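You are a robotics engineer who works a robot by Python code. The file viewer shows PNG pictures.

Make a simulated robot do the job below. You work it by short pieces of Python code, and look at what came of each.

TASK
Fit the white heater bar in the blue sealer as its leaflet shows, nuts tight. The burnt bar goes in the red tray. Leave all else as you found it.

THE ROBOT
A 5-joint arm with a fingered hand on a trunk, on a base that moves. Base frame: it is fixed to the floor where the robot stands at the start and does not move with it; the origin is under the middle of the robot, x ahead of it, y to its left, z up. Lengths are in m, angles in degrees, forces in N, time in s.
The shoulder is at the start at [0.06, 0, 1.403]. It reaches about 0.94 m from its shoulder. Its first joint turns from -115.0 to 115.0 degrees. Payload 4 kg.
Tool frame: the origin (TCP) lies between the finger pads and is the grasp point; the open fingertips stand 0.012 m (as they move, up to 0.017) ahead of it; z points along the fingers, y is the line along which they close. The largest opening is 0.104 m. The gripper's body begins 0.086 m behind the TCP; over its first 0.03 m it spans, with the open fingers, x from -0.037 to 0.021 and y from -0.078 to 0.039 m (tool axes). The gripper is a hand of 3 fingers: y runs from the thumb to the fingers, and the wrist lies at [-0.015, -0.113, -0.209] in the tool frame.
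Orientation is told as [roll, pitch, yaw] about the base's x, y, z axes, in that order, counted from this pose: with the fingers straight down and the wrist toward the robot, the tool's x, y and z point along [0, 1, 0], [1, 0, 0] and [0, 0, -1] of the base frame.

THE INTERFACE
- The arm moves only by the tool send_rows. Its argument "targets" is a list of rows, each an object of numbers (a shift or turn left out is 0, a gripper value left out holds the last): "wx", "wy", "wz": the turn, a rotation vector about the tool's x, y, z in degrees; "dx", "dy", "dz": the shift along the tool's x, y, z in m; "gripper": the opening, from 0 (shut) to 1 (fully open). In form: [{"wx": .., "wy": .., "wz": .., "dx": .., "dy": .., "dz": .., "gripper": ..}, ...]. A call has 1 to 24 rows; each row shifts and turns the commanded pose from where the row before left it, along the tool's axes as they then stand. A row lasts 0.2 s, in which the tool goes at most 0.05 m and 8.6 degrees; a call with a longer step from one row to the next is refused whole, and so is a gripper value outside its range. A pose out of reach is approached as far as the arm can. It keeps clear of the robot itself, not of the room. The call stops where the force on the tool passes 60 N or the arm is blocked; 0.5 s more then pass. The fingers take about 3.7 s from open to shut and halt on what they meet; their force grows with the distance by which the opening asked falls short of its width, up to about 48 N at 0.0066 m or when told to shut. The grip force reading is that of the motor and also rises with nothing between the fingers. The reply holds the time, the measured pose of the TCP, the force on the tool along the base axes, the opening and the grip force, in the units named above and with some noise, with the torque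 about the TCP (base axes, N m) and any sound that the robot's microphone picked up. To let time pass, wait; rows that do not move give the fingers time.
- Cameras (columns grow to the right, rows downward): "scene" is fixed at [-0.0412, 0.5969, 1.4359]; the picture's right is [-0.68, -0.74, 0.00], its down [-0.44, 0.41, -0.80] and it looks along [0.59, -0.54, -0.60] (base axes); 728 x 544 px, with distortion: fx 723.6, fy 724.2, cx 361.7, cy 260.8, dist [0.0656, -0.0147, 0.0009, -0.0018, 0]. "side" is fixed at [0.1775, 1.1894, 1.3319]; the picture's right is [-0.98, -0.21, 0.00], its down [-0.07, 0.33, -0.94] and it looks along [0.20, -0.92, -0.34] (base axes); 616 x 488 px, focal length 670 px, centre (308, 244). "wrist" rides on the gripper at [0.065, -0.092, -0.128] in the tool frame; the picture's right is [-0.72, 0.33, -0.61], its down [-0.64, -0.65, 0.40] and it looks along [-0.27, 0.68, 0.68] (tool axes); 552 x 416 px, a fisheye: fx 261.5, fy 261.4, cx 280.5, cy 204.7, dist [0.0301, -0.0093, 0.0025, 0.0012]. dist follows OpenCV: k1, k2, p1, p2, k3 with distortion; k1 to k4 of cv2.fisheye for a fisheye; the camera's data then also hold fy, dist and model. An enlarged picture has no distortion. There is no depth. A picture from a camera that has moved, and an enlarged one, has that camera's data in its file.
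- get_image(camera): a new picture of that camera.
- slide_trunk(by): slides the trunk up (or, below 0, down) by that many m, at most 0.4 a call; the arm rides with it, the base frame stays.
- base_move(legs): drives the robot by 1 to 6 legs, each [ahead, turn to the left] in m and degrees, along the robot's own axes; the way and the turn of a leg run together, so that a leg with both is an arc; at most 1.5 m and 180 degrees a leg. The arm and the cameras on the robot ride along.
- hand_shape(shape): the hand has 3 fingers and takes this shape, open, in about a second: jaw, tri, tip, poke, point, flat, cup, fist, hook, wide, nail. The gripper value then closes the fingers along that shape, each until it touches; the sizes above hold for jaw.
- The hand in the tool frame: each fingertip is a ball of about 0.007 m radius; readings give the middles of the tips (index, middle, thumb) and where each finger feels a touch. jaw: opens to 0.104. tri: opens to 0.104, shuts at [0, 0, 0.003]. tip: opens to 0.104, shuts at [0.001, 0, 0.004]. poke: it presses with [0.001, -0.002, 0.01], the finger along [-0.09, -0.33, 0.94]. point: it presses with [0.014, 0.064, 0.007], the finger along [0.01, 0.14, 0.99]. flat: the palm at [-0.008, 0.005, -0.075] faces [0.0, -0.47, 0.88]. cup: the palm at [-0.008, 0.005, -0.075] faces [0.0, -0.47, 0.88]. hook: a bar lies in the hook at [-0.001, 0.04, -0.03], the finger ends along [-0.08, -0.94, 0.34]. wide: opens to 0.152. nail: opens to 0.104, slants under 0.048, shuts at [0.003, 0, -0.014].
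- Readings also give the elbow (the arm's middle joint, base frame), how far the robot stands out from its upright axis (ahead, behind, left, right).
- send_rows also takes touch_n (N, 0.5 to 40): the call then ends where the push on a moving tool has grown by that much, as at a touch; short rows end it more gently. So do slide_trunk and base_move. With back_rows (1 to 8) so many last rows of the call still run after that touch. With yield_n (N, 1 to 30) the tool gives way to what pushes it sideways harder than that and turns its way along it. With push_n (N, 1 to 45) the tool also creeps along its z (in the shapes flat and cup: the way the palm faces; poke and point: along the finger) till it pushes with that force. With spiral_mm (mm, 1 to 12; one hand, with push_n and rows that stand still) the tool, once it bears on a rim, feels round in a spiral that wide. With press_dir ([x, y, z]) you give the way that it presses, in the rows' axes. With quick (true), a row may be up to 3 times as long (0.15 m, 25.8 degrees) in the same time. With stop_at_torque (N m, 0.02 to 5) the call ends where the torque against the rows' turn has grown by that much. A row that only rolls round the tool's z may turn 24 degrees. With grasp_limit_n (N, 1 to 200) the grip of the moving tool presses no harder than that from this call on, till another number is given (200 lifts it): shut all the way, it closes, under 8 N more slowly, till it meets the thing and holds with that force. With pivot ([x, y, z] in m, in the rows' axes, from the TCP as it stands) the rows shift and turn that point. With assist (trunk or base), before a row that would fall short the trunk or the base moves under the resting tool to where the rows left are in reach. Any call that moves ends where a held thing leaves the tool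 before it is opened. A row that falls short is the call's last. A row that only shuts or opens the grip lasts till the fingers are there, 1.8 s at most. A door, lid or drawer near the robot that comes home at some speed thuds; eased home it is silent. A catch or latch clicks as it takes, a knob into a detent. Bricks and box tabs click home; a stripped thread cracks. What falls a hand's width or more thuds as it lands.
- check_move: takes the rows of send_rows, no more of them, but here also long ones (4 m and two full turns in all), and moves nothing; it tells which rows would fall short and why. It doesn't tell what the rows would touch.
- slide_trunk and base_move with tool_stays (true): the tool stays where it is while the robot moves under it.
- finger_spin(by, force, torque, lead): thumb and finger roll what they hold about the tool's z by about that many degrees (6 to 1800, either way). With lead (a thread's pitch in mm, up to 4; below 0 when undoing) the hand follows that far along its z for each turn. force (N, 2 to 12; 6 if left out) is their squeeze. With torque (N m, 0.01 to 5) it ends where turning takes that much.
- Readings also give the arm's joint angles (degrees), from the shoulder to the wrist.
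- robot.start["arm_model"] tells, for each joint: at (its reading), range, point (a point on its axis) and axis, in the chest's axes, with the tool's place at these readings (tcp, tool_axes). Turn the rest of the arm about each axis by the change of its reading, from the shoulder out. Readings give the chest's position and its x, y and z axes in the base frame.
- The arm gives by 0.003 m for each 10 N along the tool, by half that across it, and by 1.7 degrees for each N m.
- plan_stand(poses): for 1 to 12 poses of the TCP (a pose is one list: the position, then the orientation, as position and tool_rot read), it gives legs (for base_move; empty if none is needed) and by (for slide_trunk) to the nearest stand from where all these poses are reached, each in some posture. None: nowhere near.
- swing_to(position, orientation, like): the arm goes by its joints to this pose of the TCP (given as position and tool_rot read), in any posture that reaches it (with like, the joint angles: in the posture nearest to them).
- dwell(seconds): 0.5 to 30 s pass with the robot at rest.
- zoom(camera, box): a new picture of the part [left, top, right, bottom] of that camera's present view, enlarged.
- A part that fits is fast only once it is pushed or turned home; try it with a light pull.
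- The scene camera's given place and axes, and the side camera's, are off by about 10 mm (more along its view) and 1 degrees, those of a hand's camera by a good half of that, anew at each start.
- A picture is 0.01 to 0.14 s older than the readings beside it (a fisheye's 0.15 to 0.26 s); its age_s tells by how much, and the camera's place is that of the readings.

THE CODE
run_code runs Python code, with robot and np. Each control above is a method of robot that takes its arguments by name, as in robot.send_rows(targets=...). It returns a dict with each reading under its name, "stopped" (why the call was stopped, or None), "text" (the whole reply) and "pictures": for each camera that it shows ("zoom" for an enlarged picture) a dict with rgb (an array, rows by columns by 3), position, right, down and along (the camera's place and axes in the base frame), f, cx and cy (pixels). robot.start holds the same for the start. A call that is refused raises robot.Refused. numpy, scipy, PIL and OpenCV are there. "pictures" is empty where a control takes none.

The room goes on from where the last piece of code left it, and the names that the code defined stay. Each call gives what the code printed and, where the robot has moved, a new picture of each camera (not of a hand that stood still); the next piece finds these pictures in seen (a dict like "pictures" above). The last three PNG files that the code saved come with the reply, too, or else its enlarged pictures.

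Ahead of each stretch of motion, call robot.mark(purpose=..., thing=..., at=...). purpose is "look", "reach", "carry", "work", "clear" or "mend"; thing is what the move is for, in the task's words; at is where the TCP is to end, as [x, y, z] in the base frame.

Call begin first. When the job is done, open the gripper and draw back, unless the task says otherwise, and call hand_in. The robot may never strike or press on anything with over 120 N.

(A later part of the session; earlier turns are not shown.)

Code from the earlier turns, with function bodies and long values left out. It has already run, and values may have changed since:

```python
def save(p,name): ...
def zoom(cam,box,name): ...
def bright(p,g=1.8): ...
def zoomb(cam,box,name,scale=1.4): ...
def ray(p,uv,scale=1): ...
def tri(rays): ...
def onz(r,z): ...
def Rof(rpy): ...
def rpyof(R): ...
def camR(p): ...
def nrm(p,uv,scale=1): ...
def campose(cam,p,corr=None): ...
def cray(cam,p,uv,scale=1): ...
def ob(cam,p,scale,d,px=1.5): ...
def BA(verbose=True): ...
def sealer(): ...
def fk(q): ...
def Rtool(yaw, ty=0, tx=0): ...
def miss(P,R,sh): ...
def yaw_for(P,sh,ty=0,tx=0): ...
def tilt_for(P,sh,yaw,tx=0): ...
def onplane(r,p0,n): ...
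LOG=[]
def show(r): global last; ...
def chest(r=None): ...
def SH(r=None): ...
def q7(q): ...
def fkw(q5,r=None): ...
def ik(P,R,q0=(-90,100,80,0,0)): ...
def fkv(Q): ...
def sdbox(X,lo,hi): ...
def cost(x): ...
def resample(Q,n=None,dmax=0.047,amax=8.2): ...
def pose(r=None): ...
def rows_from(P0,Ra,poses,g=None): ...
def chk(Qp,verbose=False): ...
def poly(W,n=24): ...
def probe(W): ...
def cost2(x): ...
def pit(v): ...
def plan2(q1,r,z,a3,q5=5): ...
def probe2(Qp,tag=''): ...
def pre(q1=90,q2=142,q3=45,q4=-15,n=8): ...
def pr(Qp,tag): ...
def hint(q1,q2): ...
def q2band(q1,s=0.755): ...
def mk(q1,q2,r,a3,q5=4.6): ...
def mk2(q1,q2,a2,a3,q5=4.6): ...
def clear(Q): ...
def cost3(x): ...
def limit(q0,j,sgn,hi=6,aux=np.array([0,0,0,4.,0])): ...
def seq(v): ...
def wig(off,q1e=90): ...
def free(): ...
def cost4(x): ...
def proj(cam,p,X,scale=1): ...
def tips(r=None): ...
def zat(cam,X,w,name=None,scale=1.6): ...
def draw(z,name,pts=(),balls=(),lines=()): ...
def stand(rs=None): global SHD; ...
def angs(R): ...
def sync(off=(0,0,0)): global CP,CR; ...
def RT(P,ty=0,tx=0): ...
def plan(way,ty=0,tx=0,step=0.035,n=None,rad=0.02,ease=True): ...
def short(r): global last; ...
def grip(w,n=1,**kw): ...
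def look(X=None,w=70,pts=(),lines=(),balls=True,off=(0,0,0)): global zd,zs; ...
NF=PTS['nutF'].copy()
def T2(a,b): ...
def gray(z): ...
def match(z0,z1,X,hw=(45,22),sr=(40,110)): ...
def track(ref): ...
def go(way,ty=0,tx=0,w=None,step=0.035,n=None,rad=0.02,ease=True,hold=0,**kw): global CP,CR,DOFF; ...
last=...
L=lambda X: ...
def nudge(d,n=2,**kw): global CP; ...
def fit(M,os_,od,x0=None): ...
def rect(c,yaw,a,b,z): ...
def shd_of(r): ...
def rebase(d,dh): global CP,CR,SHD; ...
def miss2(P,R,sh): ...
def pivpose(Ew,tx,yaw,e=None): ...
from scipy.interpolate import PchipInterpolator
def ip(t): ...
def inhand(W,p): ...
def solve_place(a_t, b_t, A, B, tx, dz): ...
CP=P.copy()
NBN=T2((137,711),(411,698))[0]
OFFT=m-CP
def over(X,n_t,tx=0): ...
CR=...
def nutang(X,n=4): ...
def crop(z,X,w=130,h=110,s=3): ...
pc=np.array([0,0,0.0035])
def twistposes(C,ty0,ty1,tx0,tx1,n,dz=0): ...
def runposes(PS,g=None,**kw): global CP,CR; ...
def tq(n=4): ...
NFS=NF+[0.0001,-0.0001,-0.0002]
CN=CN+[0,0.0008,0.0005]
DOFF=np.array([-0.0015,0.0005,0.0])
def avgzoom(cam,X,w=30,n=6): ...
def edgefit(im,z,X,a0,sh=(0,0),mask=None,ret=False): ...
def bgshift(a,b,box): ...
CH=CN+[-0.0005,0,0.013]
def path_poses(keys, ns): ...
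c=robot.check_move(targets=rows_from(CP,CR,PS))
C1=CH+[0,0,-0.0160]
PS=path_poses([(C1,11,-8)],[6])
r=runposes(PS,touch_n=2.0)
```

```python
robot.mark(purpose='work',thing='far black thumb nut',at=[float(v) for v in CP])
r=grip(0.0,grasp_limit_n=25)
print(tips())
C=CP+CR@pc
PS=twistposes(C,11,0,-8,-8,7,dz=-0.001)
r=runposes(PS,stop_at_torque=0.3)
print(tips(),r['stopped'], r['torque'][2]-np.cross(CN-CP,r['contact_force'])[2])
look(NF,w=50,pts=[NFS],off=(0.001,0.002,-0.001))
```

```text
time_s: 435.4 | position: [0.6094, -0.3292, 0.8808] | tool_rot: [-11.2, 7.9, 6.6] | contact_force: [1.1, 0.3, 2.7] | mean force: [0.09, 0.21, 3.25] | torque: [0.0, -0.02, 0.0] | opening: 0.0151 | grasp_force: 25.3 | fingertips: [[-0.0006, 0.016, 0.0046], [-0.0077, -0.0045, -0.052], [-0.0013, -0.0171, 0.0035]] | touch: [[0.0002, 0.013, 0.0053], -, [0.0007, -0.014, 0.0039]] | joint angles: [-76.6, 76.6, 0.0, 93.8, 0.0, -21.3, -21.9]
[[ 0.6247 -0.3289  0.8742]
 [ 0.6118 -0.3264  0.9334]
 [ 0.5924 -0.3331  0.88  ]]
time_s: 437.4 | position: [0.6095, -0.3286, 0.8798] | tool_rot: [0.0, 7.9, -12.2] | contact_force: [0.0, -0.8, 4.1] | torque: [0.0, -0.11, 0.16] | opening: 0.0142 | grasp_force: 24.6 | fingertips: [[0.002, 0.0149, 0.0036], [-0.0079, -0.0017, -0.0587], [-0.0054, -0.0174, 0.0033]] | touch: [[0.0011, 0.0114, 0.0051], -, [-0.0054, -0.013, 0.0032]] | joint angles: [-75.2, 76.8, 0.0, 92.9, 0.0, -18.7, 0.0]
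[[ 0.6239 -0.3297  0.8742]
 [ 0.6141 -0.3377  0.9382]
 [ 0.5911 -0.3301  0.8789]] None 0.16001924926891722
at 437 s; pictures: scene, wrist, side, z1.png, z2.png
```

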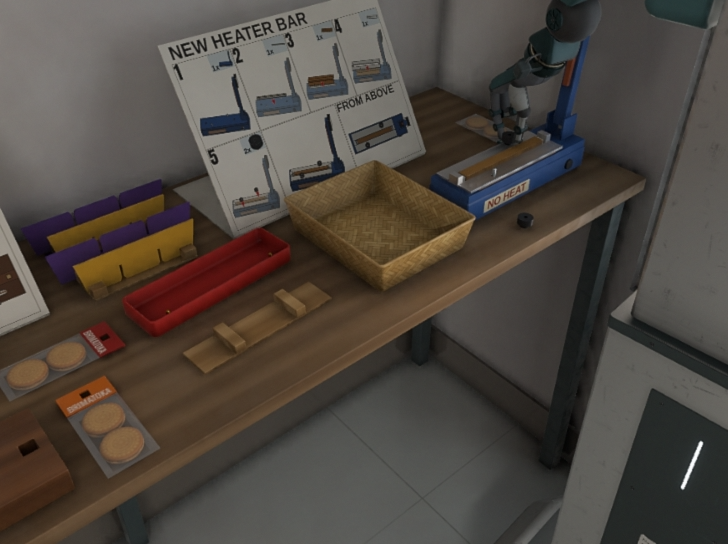

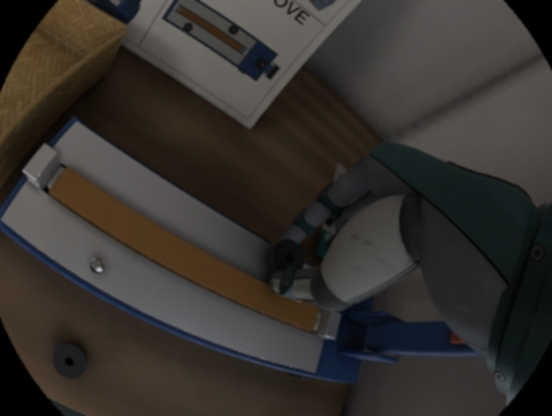

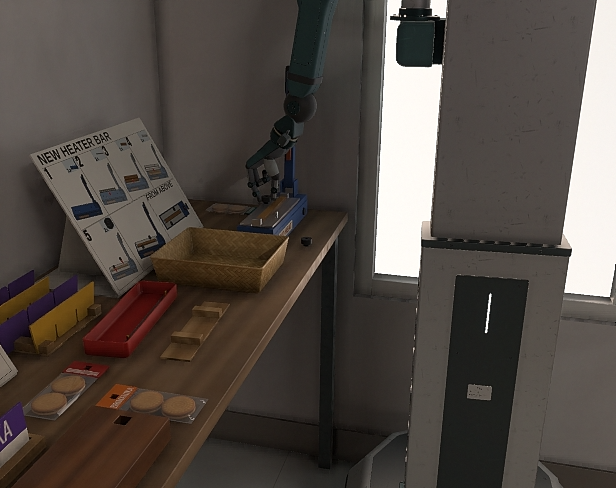

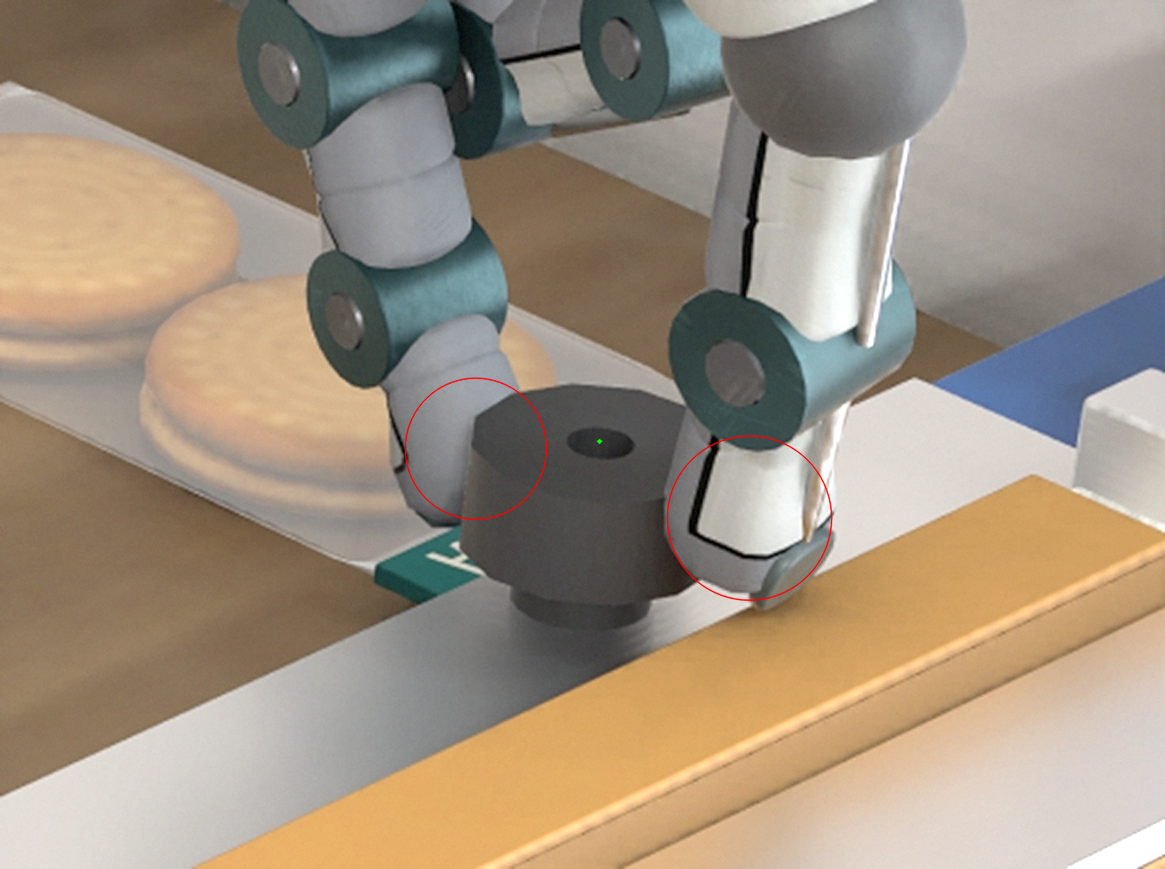

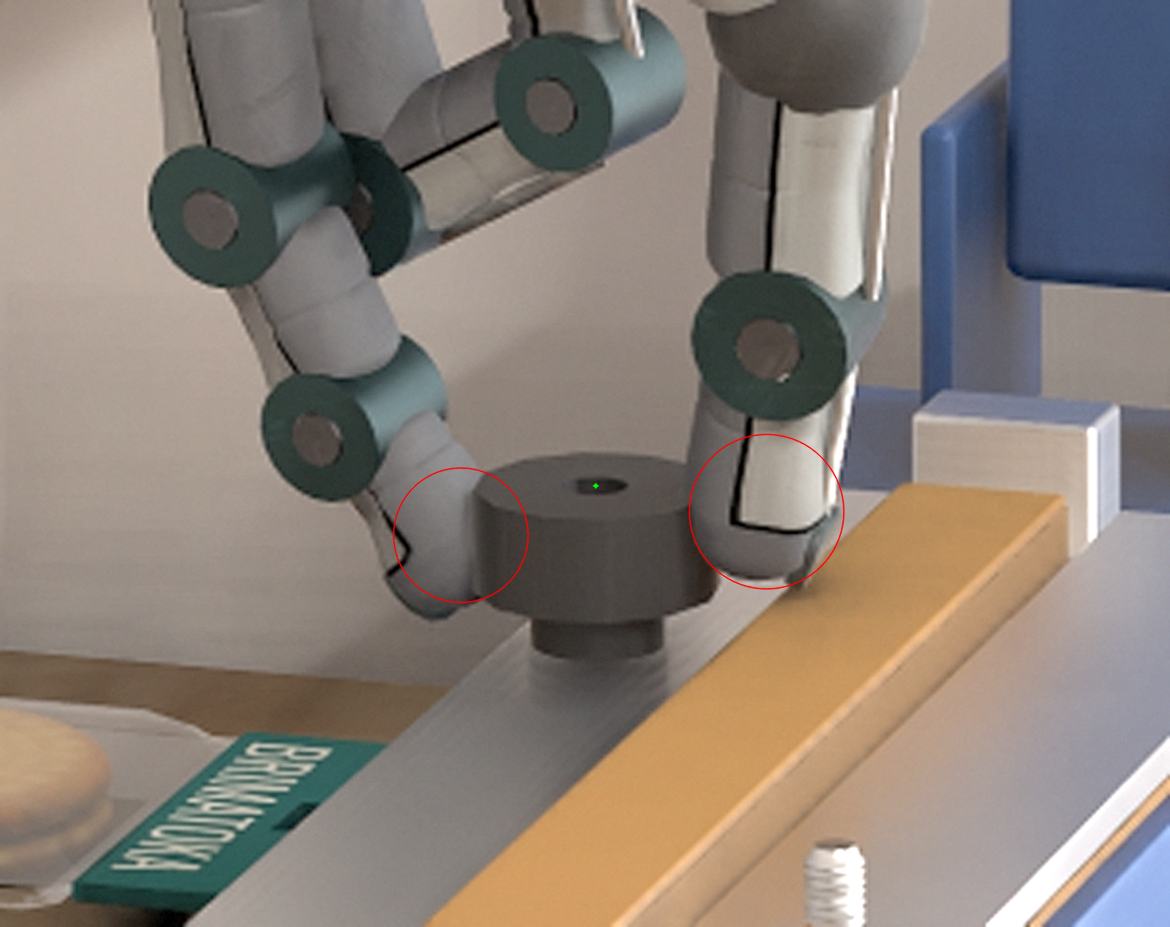

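```python
C=CP+CR@pc
PS=twistposes(C,0,-9,-8,-8,6,dz=-0.0007)
r=runposes(PS,stop_at_torque=0.2)
print(tips(),r['stopped'], r['torque'][2]-np.cross(CN-CP,r['contact_force'])[2])
look(NF,w=50,pts=[NFS],off=(0.001,0.002,-0.001))
```

```text
time_s: 439.2 | position: [0.6102, -0.3294, 0.88] | tool_rot: [5.4, 7.6, -21.4] | contact_force: [-2.3, -8.9, 1.0] | torque: [0.01, -0.16, 0.29] | opening: 0.0136 | grasp_force: 25.1 | fingertips: [[0.002, 0.0149, 0.0036], [-0.0079, -0.0017, -0.0587], [-0.0068, -0.0166, 0.0022]] | touch: [[0.0007, 0.0116, 0.0048], -, [-0.0048, -0.0129, 0.0029]] | joint angles: [-74.6, 76.9, 0.0, 93.8, 0.0, -20.5, 10.8] | stopped in row 5: the torque grew by the amount asked; the commanded pose is now the measured one
[[ 0.6244 -0.3325  0.8747]
 [ 0.6109 -0.344   0.9374]
 [ 0.5921 -0.3294  0.8794]] stopped in row 5: the torque grew by the amount asked; the commanded pose is now the measured one 0.289975626485533
at 439 s; pictures: scene, wrist, side, z1.png, z2.png
```

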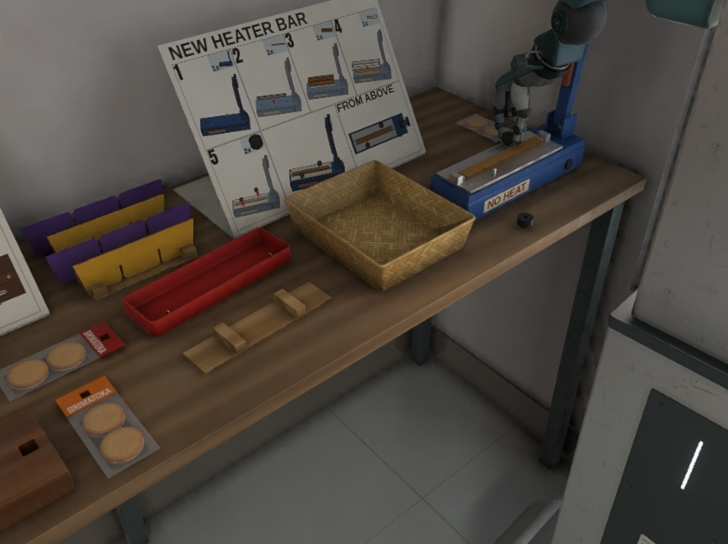

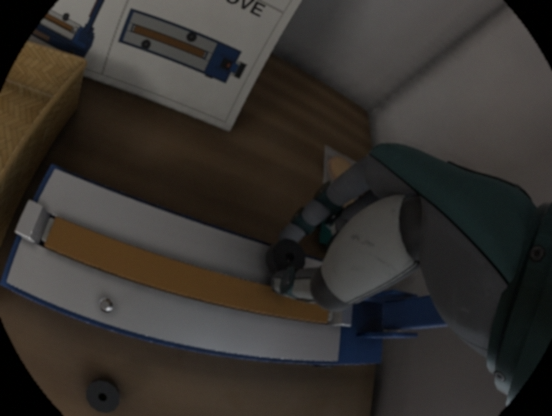

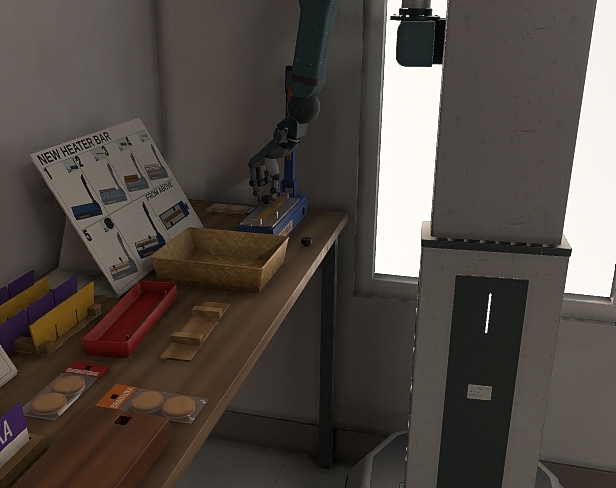

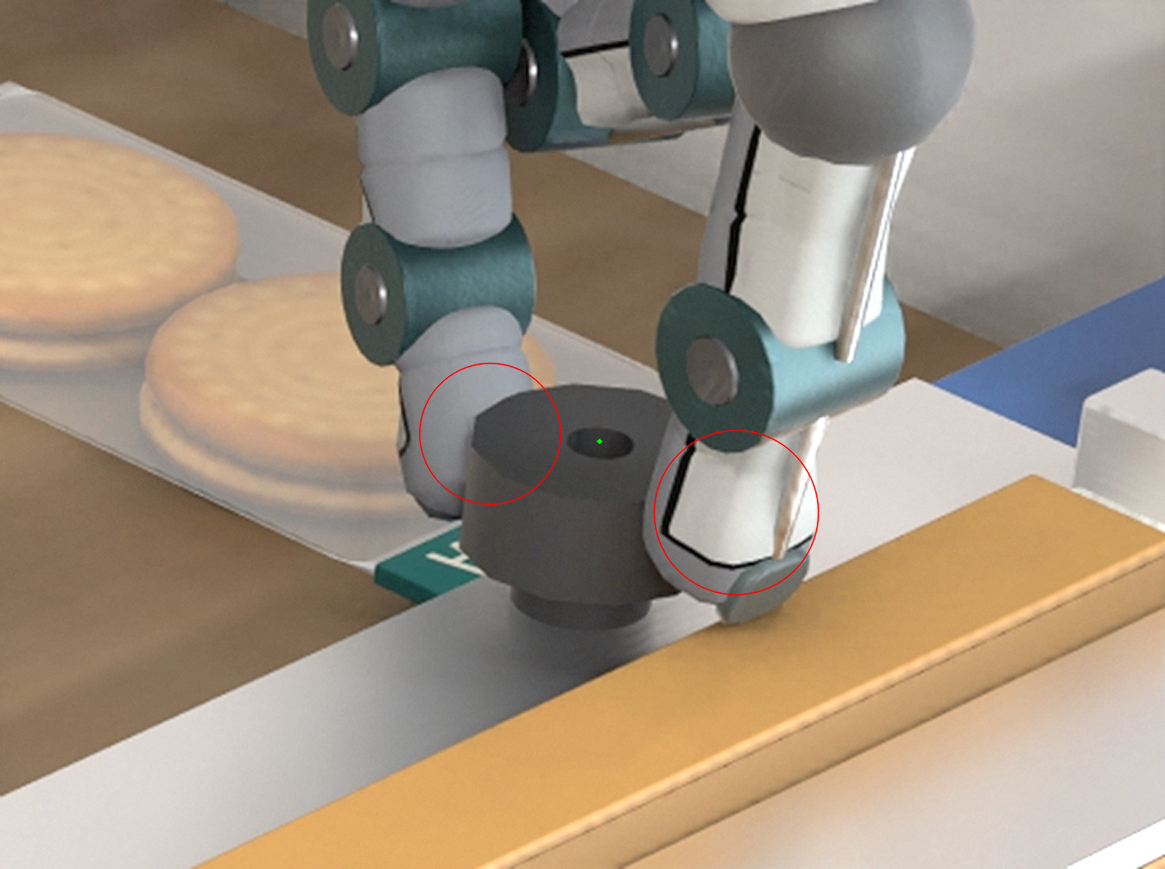

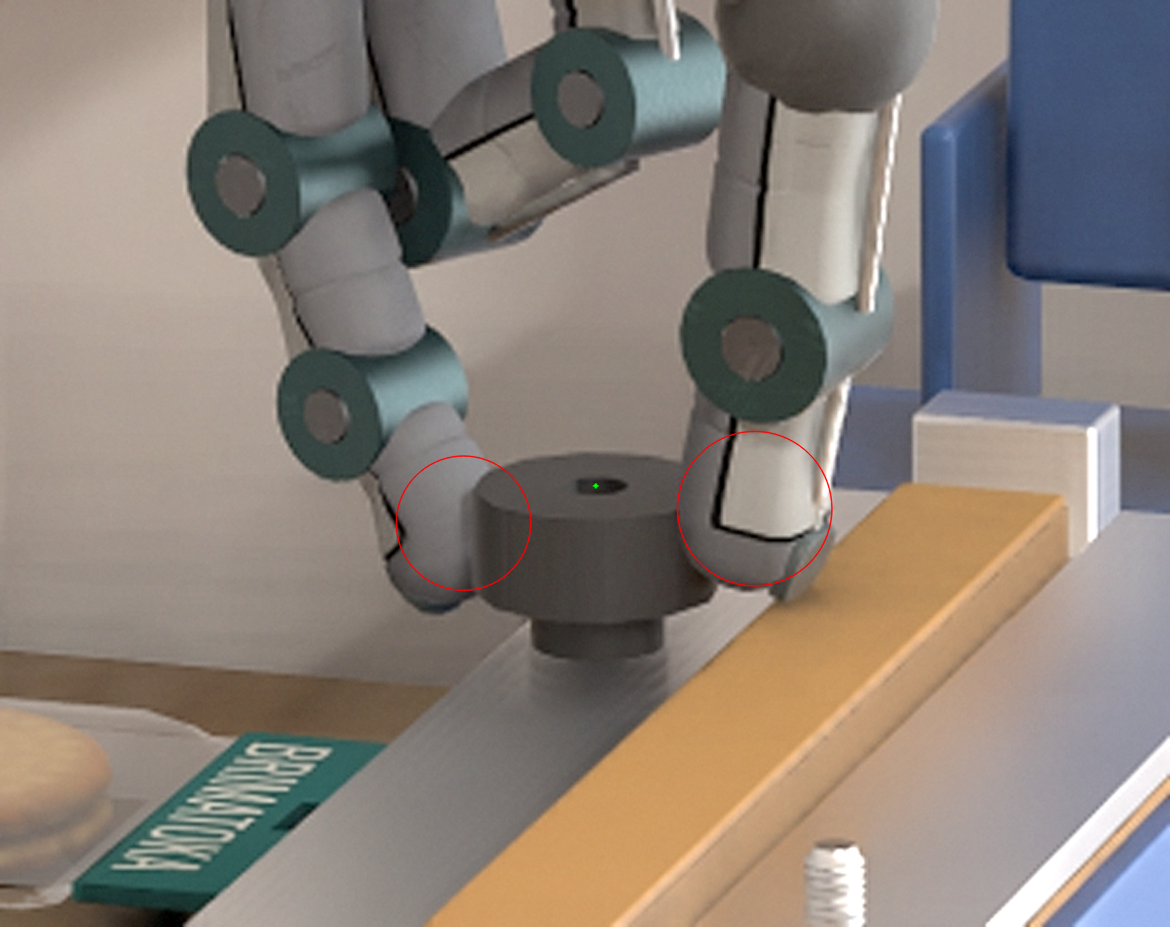

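```python
from PIL import Image
for _ in range(2):
    a=nutang(NFS); print(a[:2])
Image.fromarray(a[2]).resize((1100,int(1100*a[2].shape[0]/a[2].shape[1])),Image.LANCZOS).save('z3.png')
print(angs(pose()[1]),DOFF)
```

```text
(20, 0.049)
(20, 0.048)
(np.float64(-22.116269347877427), np.float64(-5.352424825544496), np.float64(-7.633480809762704)) [-0.0004 -0.0001 -0.0005]
at 439 s; pictures: z3.png
```

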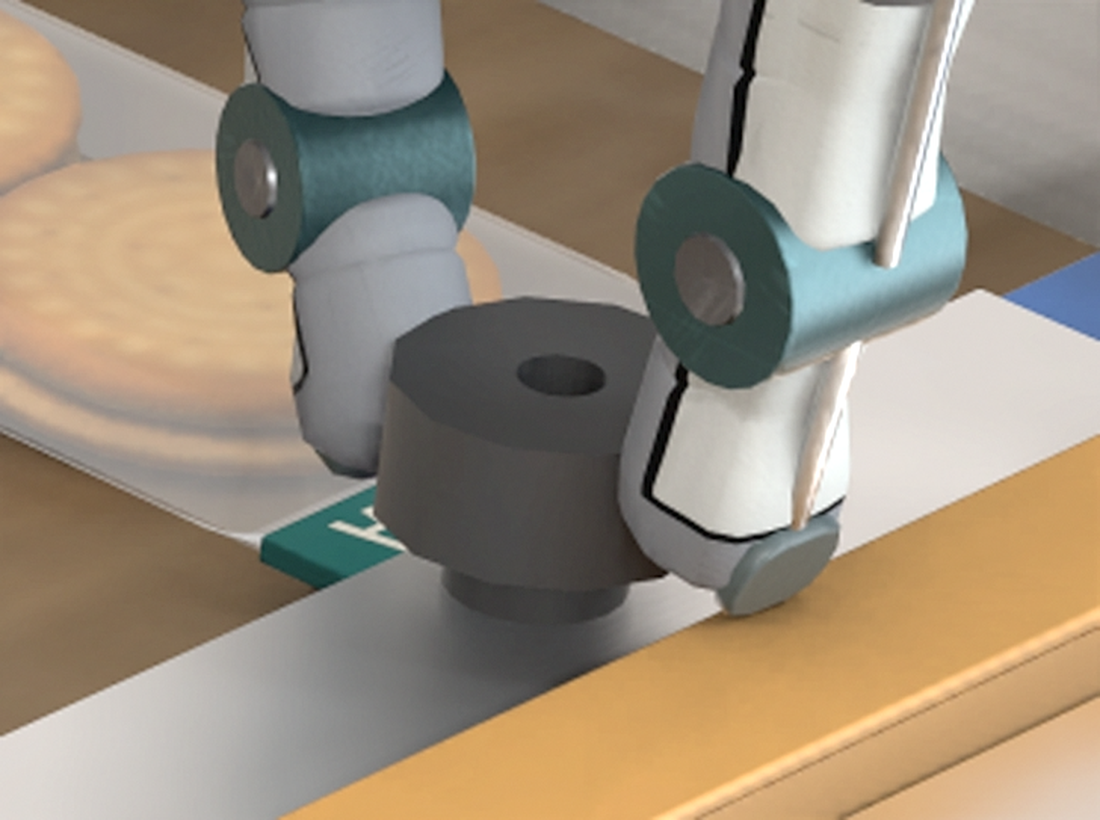

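```python
print(T2((733,622),(785,600)))
Xn=T2((733,622),(785,600))[0]
look(Xn,w=22,balls=False,pts=[Xn,np.r_[Xn[:2],0.8695]])
for l in LOG[-16:]:
    print(l['time_s'],l['tool_rot'],l['contact_force'],l['torque'],l['grasp_force'],l['opening'])
```

```text
(array([ 0.5887, -0.3229,  0.8699]), np.float64(0.00013042418778318193))
405.0 [0.0, -0.3, -12.4] [0.3, -0.3, 1.1] [-0.01, 0.05, -0.01] 0.1 0.0254
406.1 [-7.0, 2.4, -1.7] [-0.4, 0.2, 0.2] [-0.03, 0.02, -0.02] 0.2 0.0315
407.4 [-6.9, 2.3, -2.1] [0.2, -0.6, 0.1] [0.01, -0.05, -0.11] 25.1 0.0207
409.9 [7.0, 2.2, -22.9] [1.2, -2.6, 0.7] [-0.05, -0.04, 0.09] 24.7 0.02
413.5 [14.0, 2.2, -32.6] [2.0, 0.2, 2.1] [-0.06, -0.03, 0.16] 25.1 0.0184
416.1 [14.1, 2.6, -32.9] [-0.1, 0.3, 1.9] [0.01, 0.02, -0.05] 0.0 0.0346
418.7 [-15.2, 2.2, 9.8] [0.3, -0.4, 0.0] [0.02, 0.03, -0.02] 0.0 0.0328
420.2 [-15.2, 2.1, 9.8] [-0.8, 2.4, 1.8] [0.02, -0.05, 0.0] 23.8 0.0198
425.3 [13.7, 1.4, -31.6] [11.9, 1.6, -0.9] [0.01, -0.14, 0.0] 31.8 0.0092
428.6 [13.6, 1.3, -31.5] [-1.4, -0.4, 3.3] [0.0, 0.04, 0.06] 10.6 0.0024
430.4 [9.5, 1.4, -25.9] [0.1, -1.2, -0.3] [-0.01, 0.0, 0.02] 0.0 0.0103
432.2 [-11.2, 7.9, 6.9] [-0.2, 0.0, -0.2] [0.01, 0.03, -0.03] 0.1 0.0301
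433.9 [-11.1, 7.8, 6.9] [-0.8, -0.3, 0.6] [0.01, 0.02, 0.03] 0.0 0.03
435.4 [-11.2, 7.9, 6.6] [1.1, 0.3, 2.7] [0.0, -0.02, 0.0] 25.3 0.0151
437.4 [0.0, 7.9, -12.2] [0.0, -0.8, 4.1] [0.0, -0.11, 0.16] 24.6 0.0142
439.2 [5.4, 7.6, -21.4] [-2.3, -8.9, 1.0] [0.01, -0.16, 0.29] 25.1 0.0136
at 439 s; pictures: z1.png, z2.png
```

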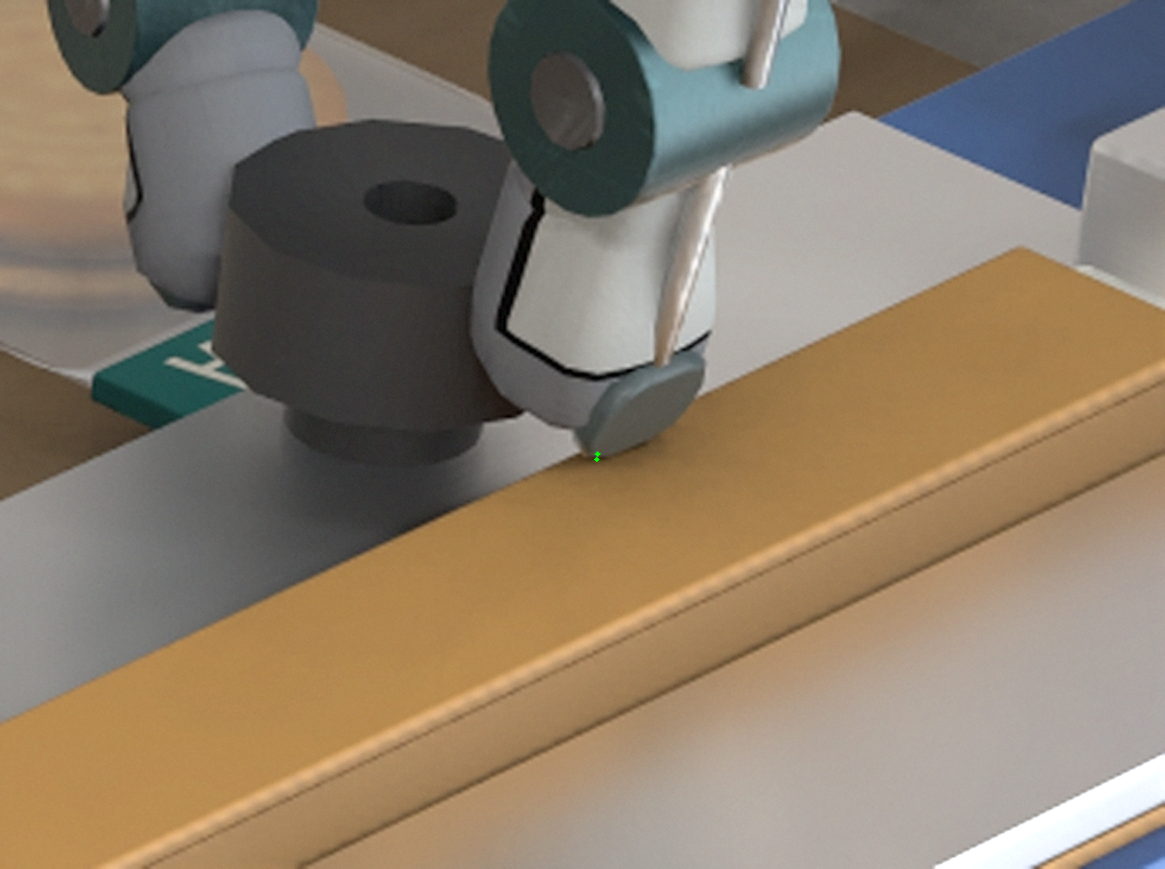

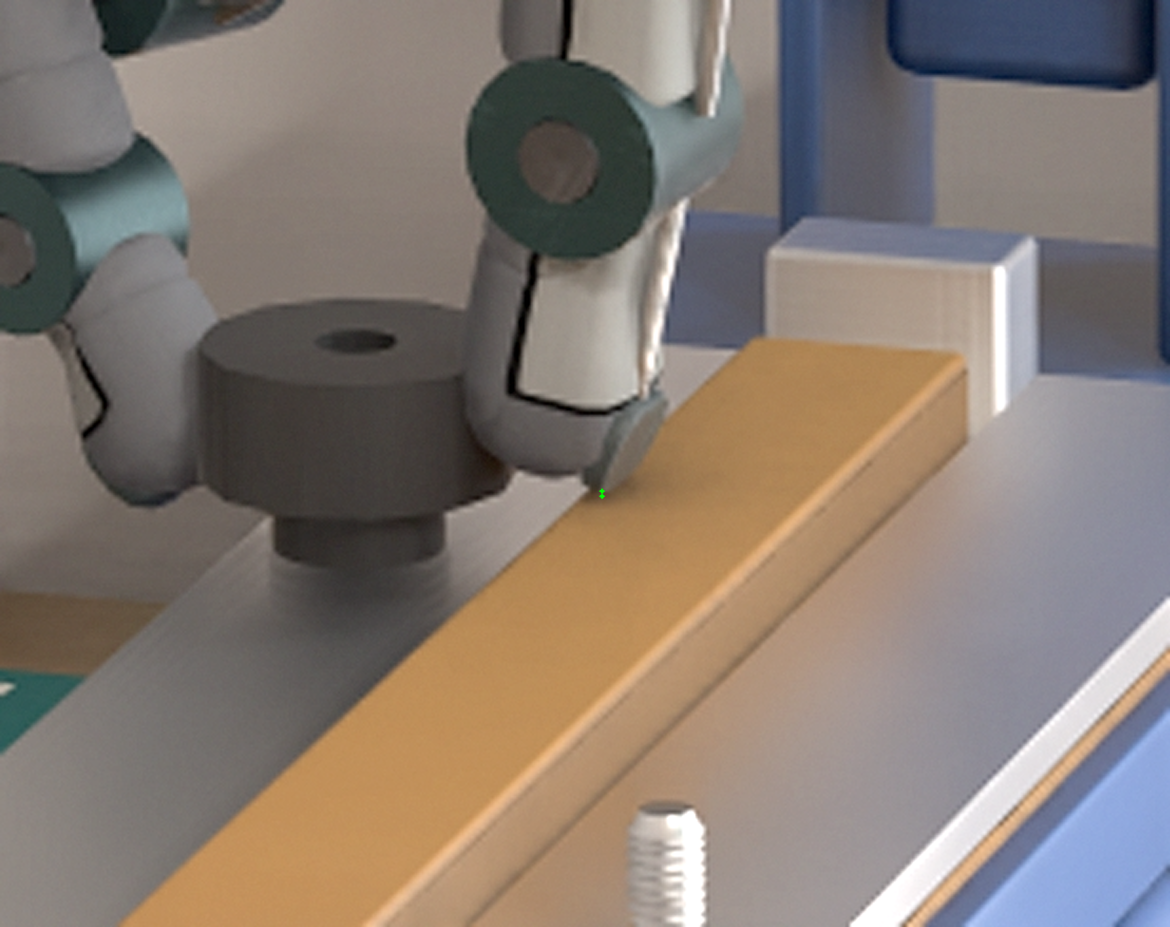

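```python
sync(-DOFF)
robot.mark(purpose='clear',thing='far black thumb nut',at=[float(CP[0]),float(CP[1]),0.915])
r=grip(0.034,grasp_limit_n=8)
G=NBN+np.array([0.0002,0,-0.004])-OFFT
print(G)
robot.mark(purpose='reach',thing='near black thumb nut',at=[float(v) for v in G])
r=go([np.r_[CP[:2],0.915],np.r_[G[:2],0.908],G+[0,0,0.02]],ty=0,tx=0,n=16,rad=0.025)
print(nutang(NFS)[:2])
look(NBN+[0,0,0.008],w=50,pts=[NBN],off=(0.001,0.002,-0.001))
print(tips())
```

```text
time_s: 441.3 | position: [0.6103, -0.3291, 0.8801] | tool_rot: [5.4, 7.6, -21.4] | contact_force: [0.3, 1.1, -0.1] | mean force: [5.95, 1.42, 0.62] | torque: [0.0, -0.01, 0.0] | opening: 0.0318 | grasp_force: 0.1 | fingertips: [[-0.0009, 0.0241, 0.0046], [-0.0083, -0.0041, -0.0466], [0.0001, -0.0257, 0.0017]] | joint angles: [-74.6, 76.9, 0.0, 93.8, 0.0, -20.5, 10.7]
[ 0.4882 -0.2292  0.8178]
time_s: 444.8 | position: [0.489, -0.2265, 0.8368] | tool_rot: [0.5, 0.5, -2.1] | contact_force: [-0.8, 0.1, 0.5] | torque: [-0.01, 0.0, 0.01] | opening: 0.03 | grasp_force: 0.1 | fingertips: [[-0.0009, 0.0241, 0.0046], [-0.0083, -0.0041, -0.0466], [0.0006, -0.0248, 0.003]] | joint angles: [-85.9, 84.6, 0.0, 111.3, 0.0, -52.6, 0.9]
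  read-cmd [ 0.8  2.7 -1. ] [-0.47 -0.5  -0.5 ]
(23, 0.065)
[[ 0.513  -0.2282  0.832 ]
 [ 0.485  -0.2351  0.8834]
 [ 0.4642 -0.225   0.834 ]]
at 445 s; pictures: scene, wrist, side, z1.png, z2.png
```

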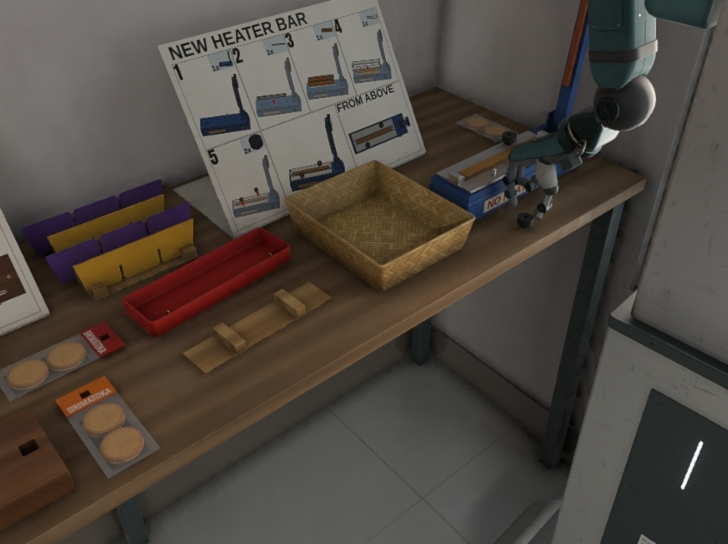

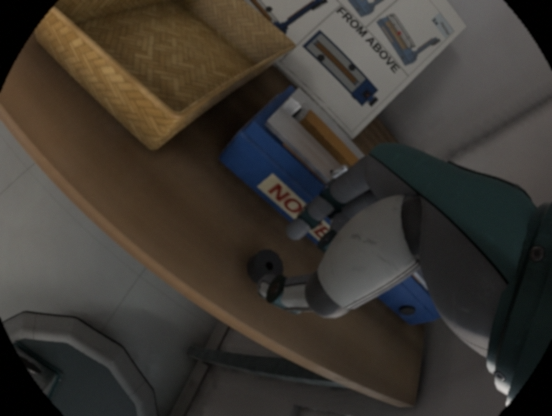

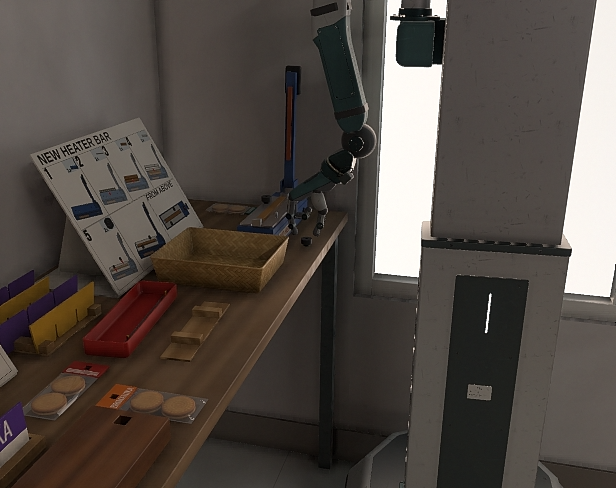

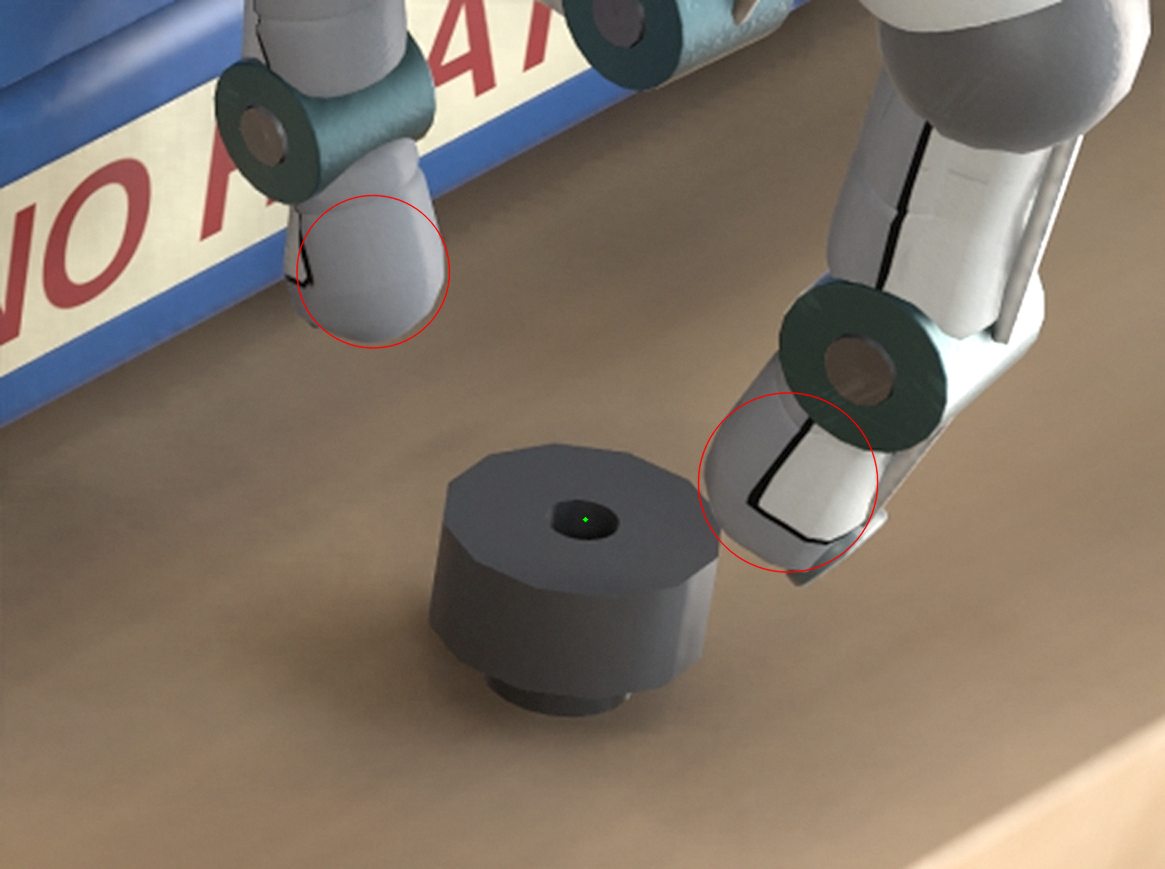

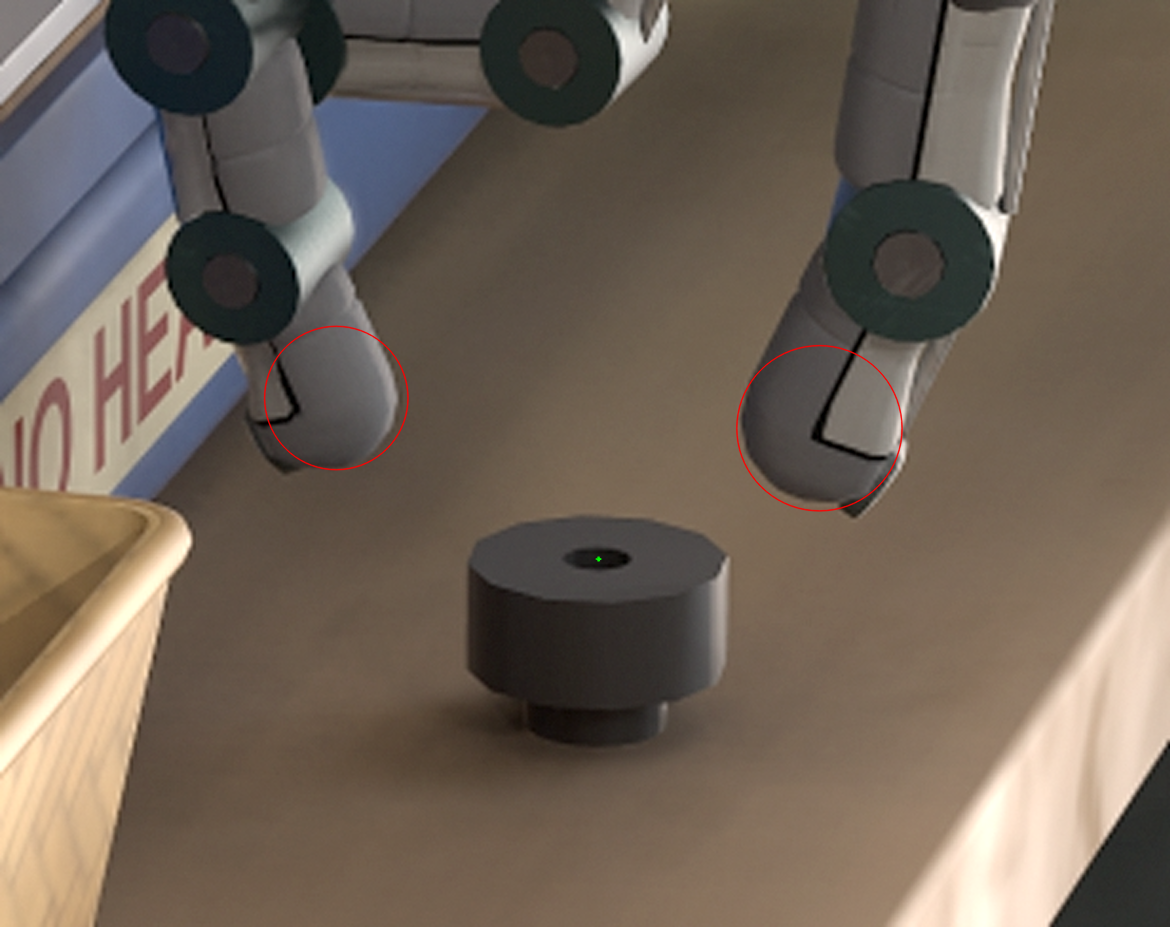

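```python
a=T2((367,267),(326,396)); b=T2((790,478),(821,423))
print(a,b); M=(a[0]+b[0])/2; print(M,M-NBN,M-CP,CP)
```

```text
(array([ 0.5152, -0.2269,  0.8307]), np.float64(5.655404078651619e-05)) (array([ 0.4651, -0.2232,  0.8334]), np.float64(2.3483572991041115e-05))
[ 0.4902 -0.225   0.8321] [0.0024 0.0016 0.0157] [ 0.0019  0.0041 -0.0057] [ 0.4882 -0.2292  0.8378]
at 445 s; pictures: none, as the robot has not moved
```

```python
G=CP+np.array([-0.002,-0.0012,-0.0197])
robot.mark(purpose='reach',thing='near black thumb nut',at=[float(v) for v in G])
r=go([G],n=5,touch_n=3)
look(NBN,w=50,pts=[NBN],off=(0.0016,0.0016,-0.001))
print(tips())
```

```text
time_s: 446.3 | position: [0.4873, -0.2276, 0.8175] | tool_rot: [0.6, 0.4, -2.2] | contact_force: [0.1, -0.1, 0.1] | torque: [-0.02, 0.01, -0.03] | opening: 0.03 | grasp_force: 0.1 | fingertips: [[-0.0009, 0.0241, 0.0046], [-0.0083, -0.0041, -0.0466], [0.0006, -0.0248, 0.003]] | joint angles: [-85.8, 87.9, 0.0, 108.3, 0.0, -52.9, 0.8]
  read-cmd [ 1.1  2.8 -0.6] [-0.39 -0.6  -0.4 ]
[[ 0.5113 -0.2294  0.8127]
 [ 0.4832 -0.2362  0.864 ]
 [ 0.4625 -0.226   0.8147]]
at 446 s; pictures: scene, wrist, side, z1.png, z2.png
```

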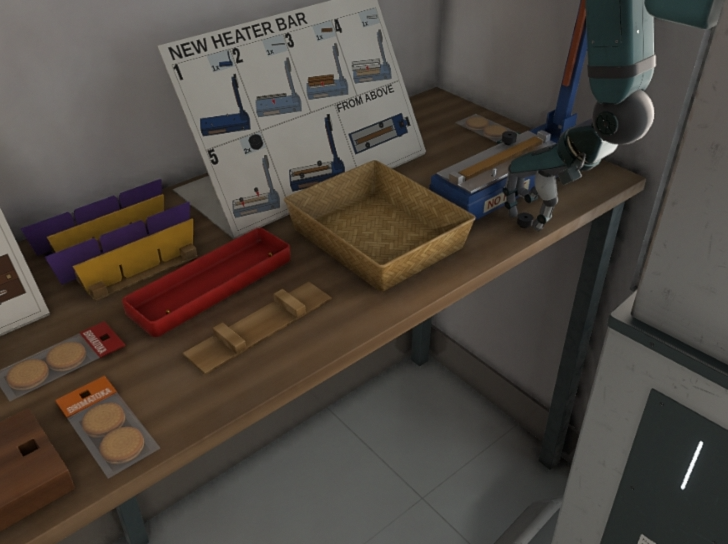

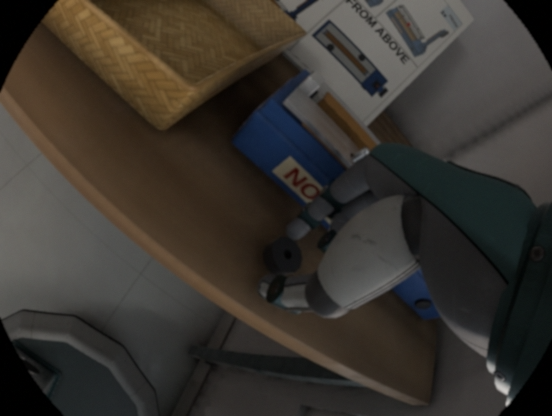

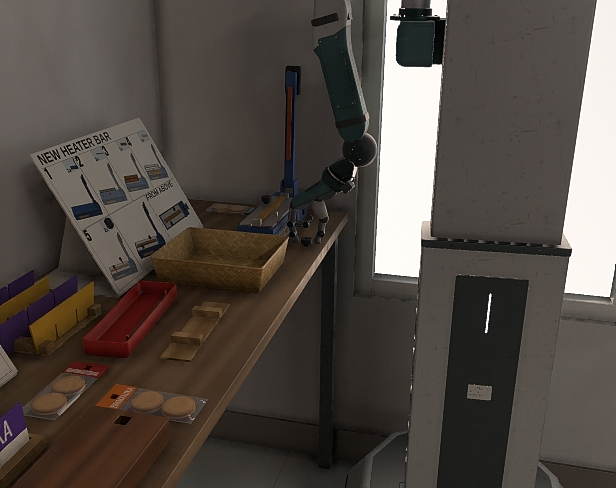

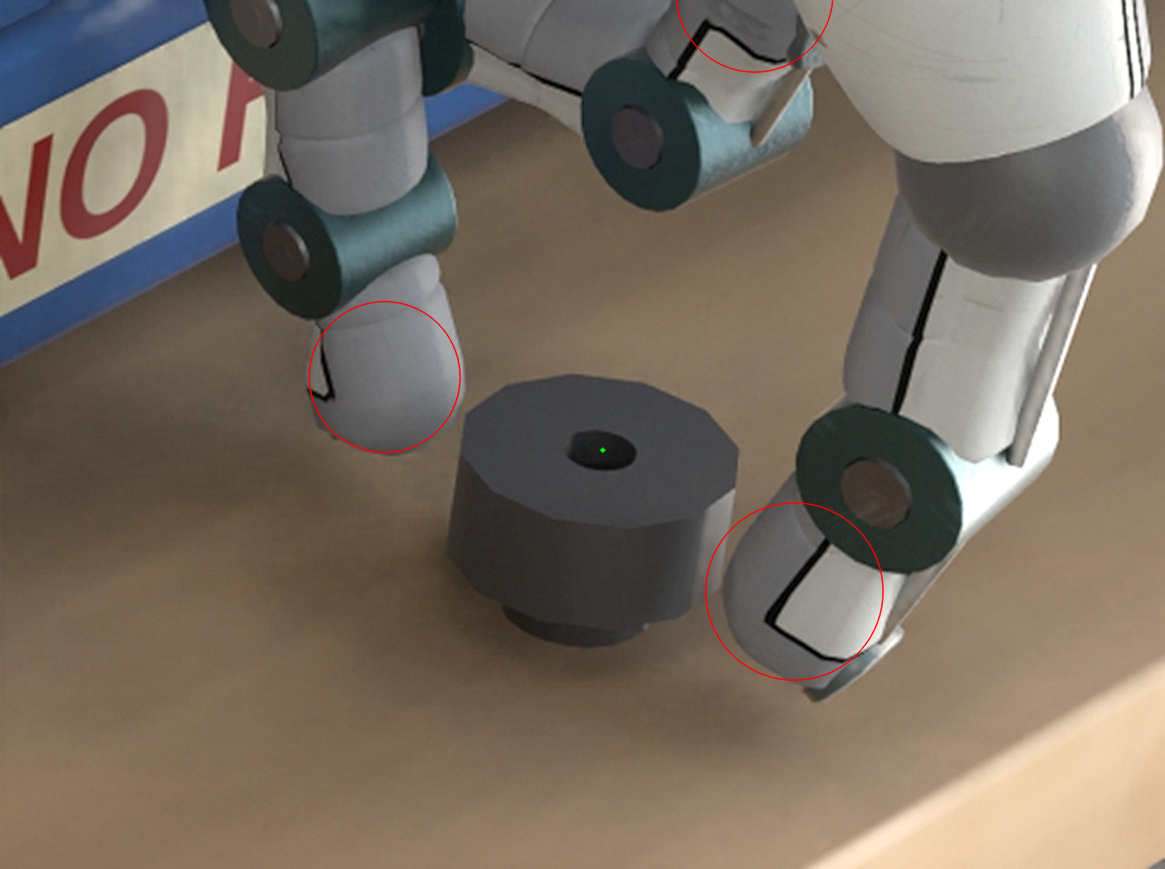

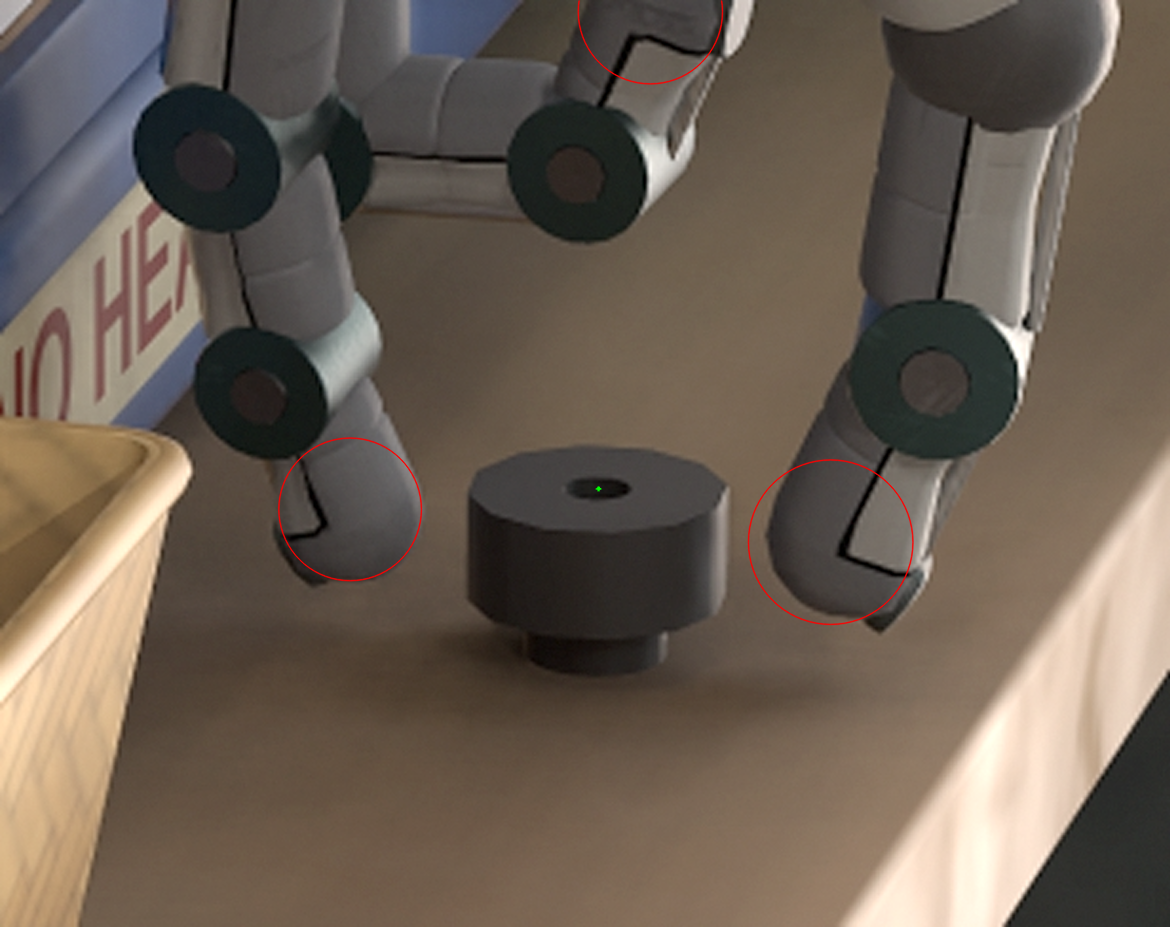

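```python
a=T2((389,380),(351,509)); b=T2((808,594),(847,537)); M=(a[0]+b[0])/2; print(M-NBN)
refNB=(zs,zd,NBN.copy())
if np.linalg.norm((M-NBN)[:2])<0.0015:
    r=grip(0.0,grasp_limit_n=8)
look(NBN,w=50,pts=[NBN],balls=False)
```

```text
[-0.0001  0.0004 -0.0036]
time_s: 447.6 | position: [0.4875, -0.2277, 0.8175] | tool_rot: [0.6, 0.4, -2.2] | contact_force: [0.4, 0.0, 0.3] | mean force: [-0.07, 0.25, 0.13] | torque: [-0.01, -0.04, -0.04] | opening: 0.0158 | grasp_force: 8.0 | fingertips: [[0.0015, 0.0122, 0.0052], [-0.0092, -0.003, -0.0528], [0.0003, -0.0226, 0.003]] | touch: [[0.0003, 0.0078, 0.0051], -, [0.0004, -0.0171, 0.0033]] | joint angles: [-85.8, 87.9, 0.0, 108.3, 0.0, -52.9, 0.8]
at 448 s; pictures: scene, wrist, side, z1.png, z2.png
```

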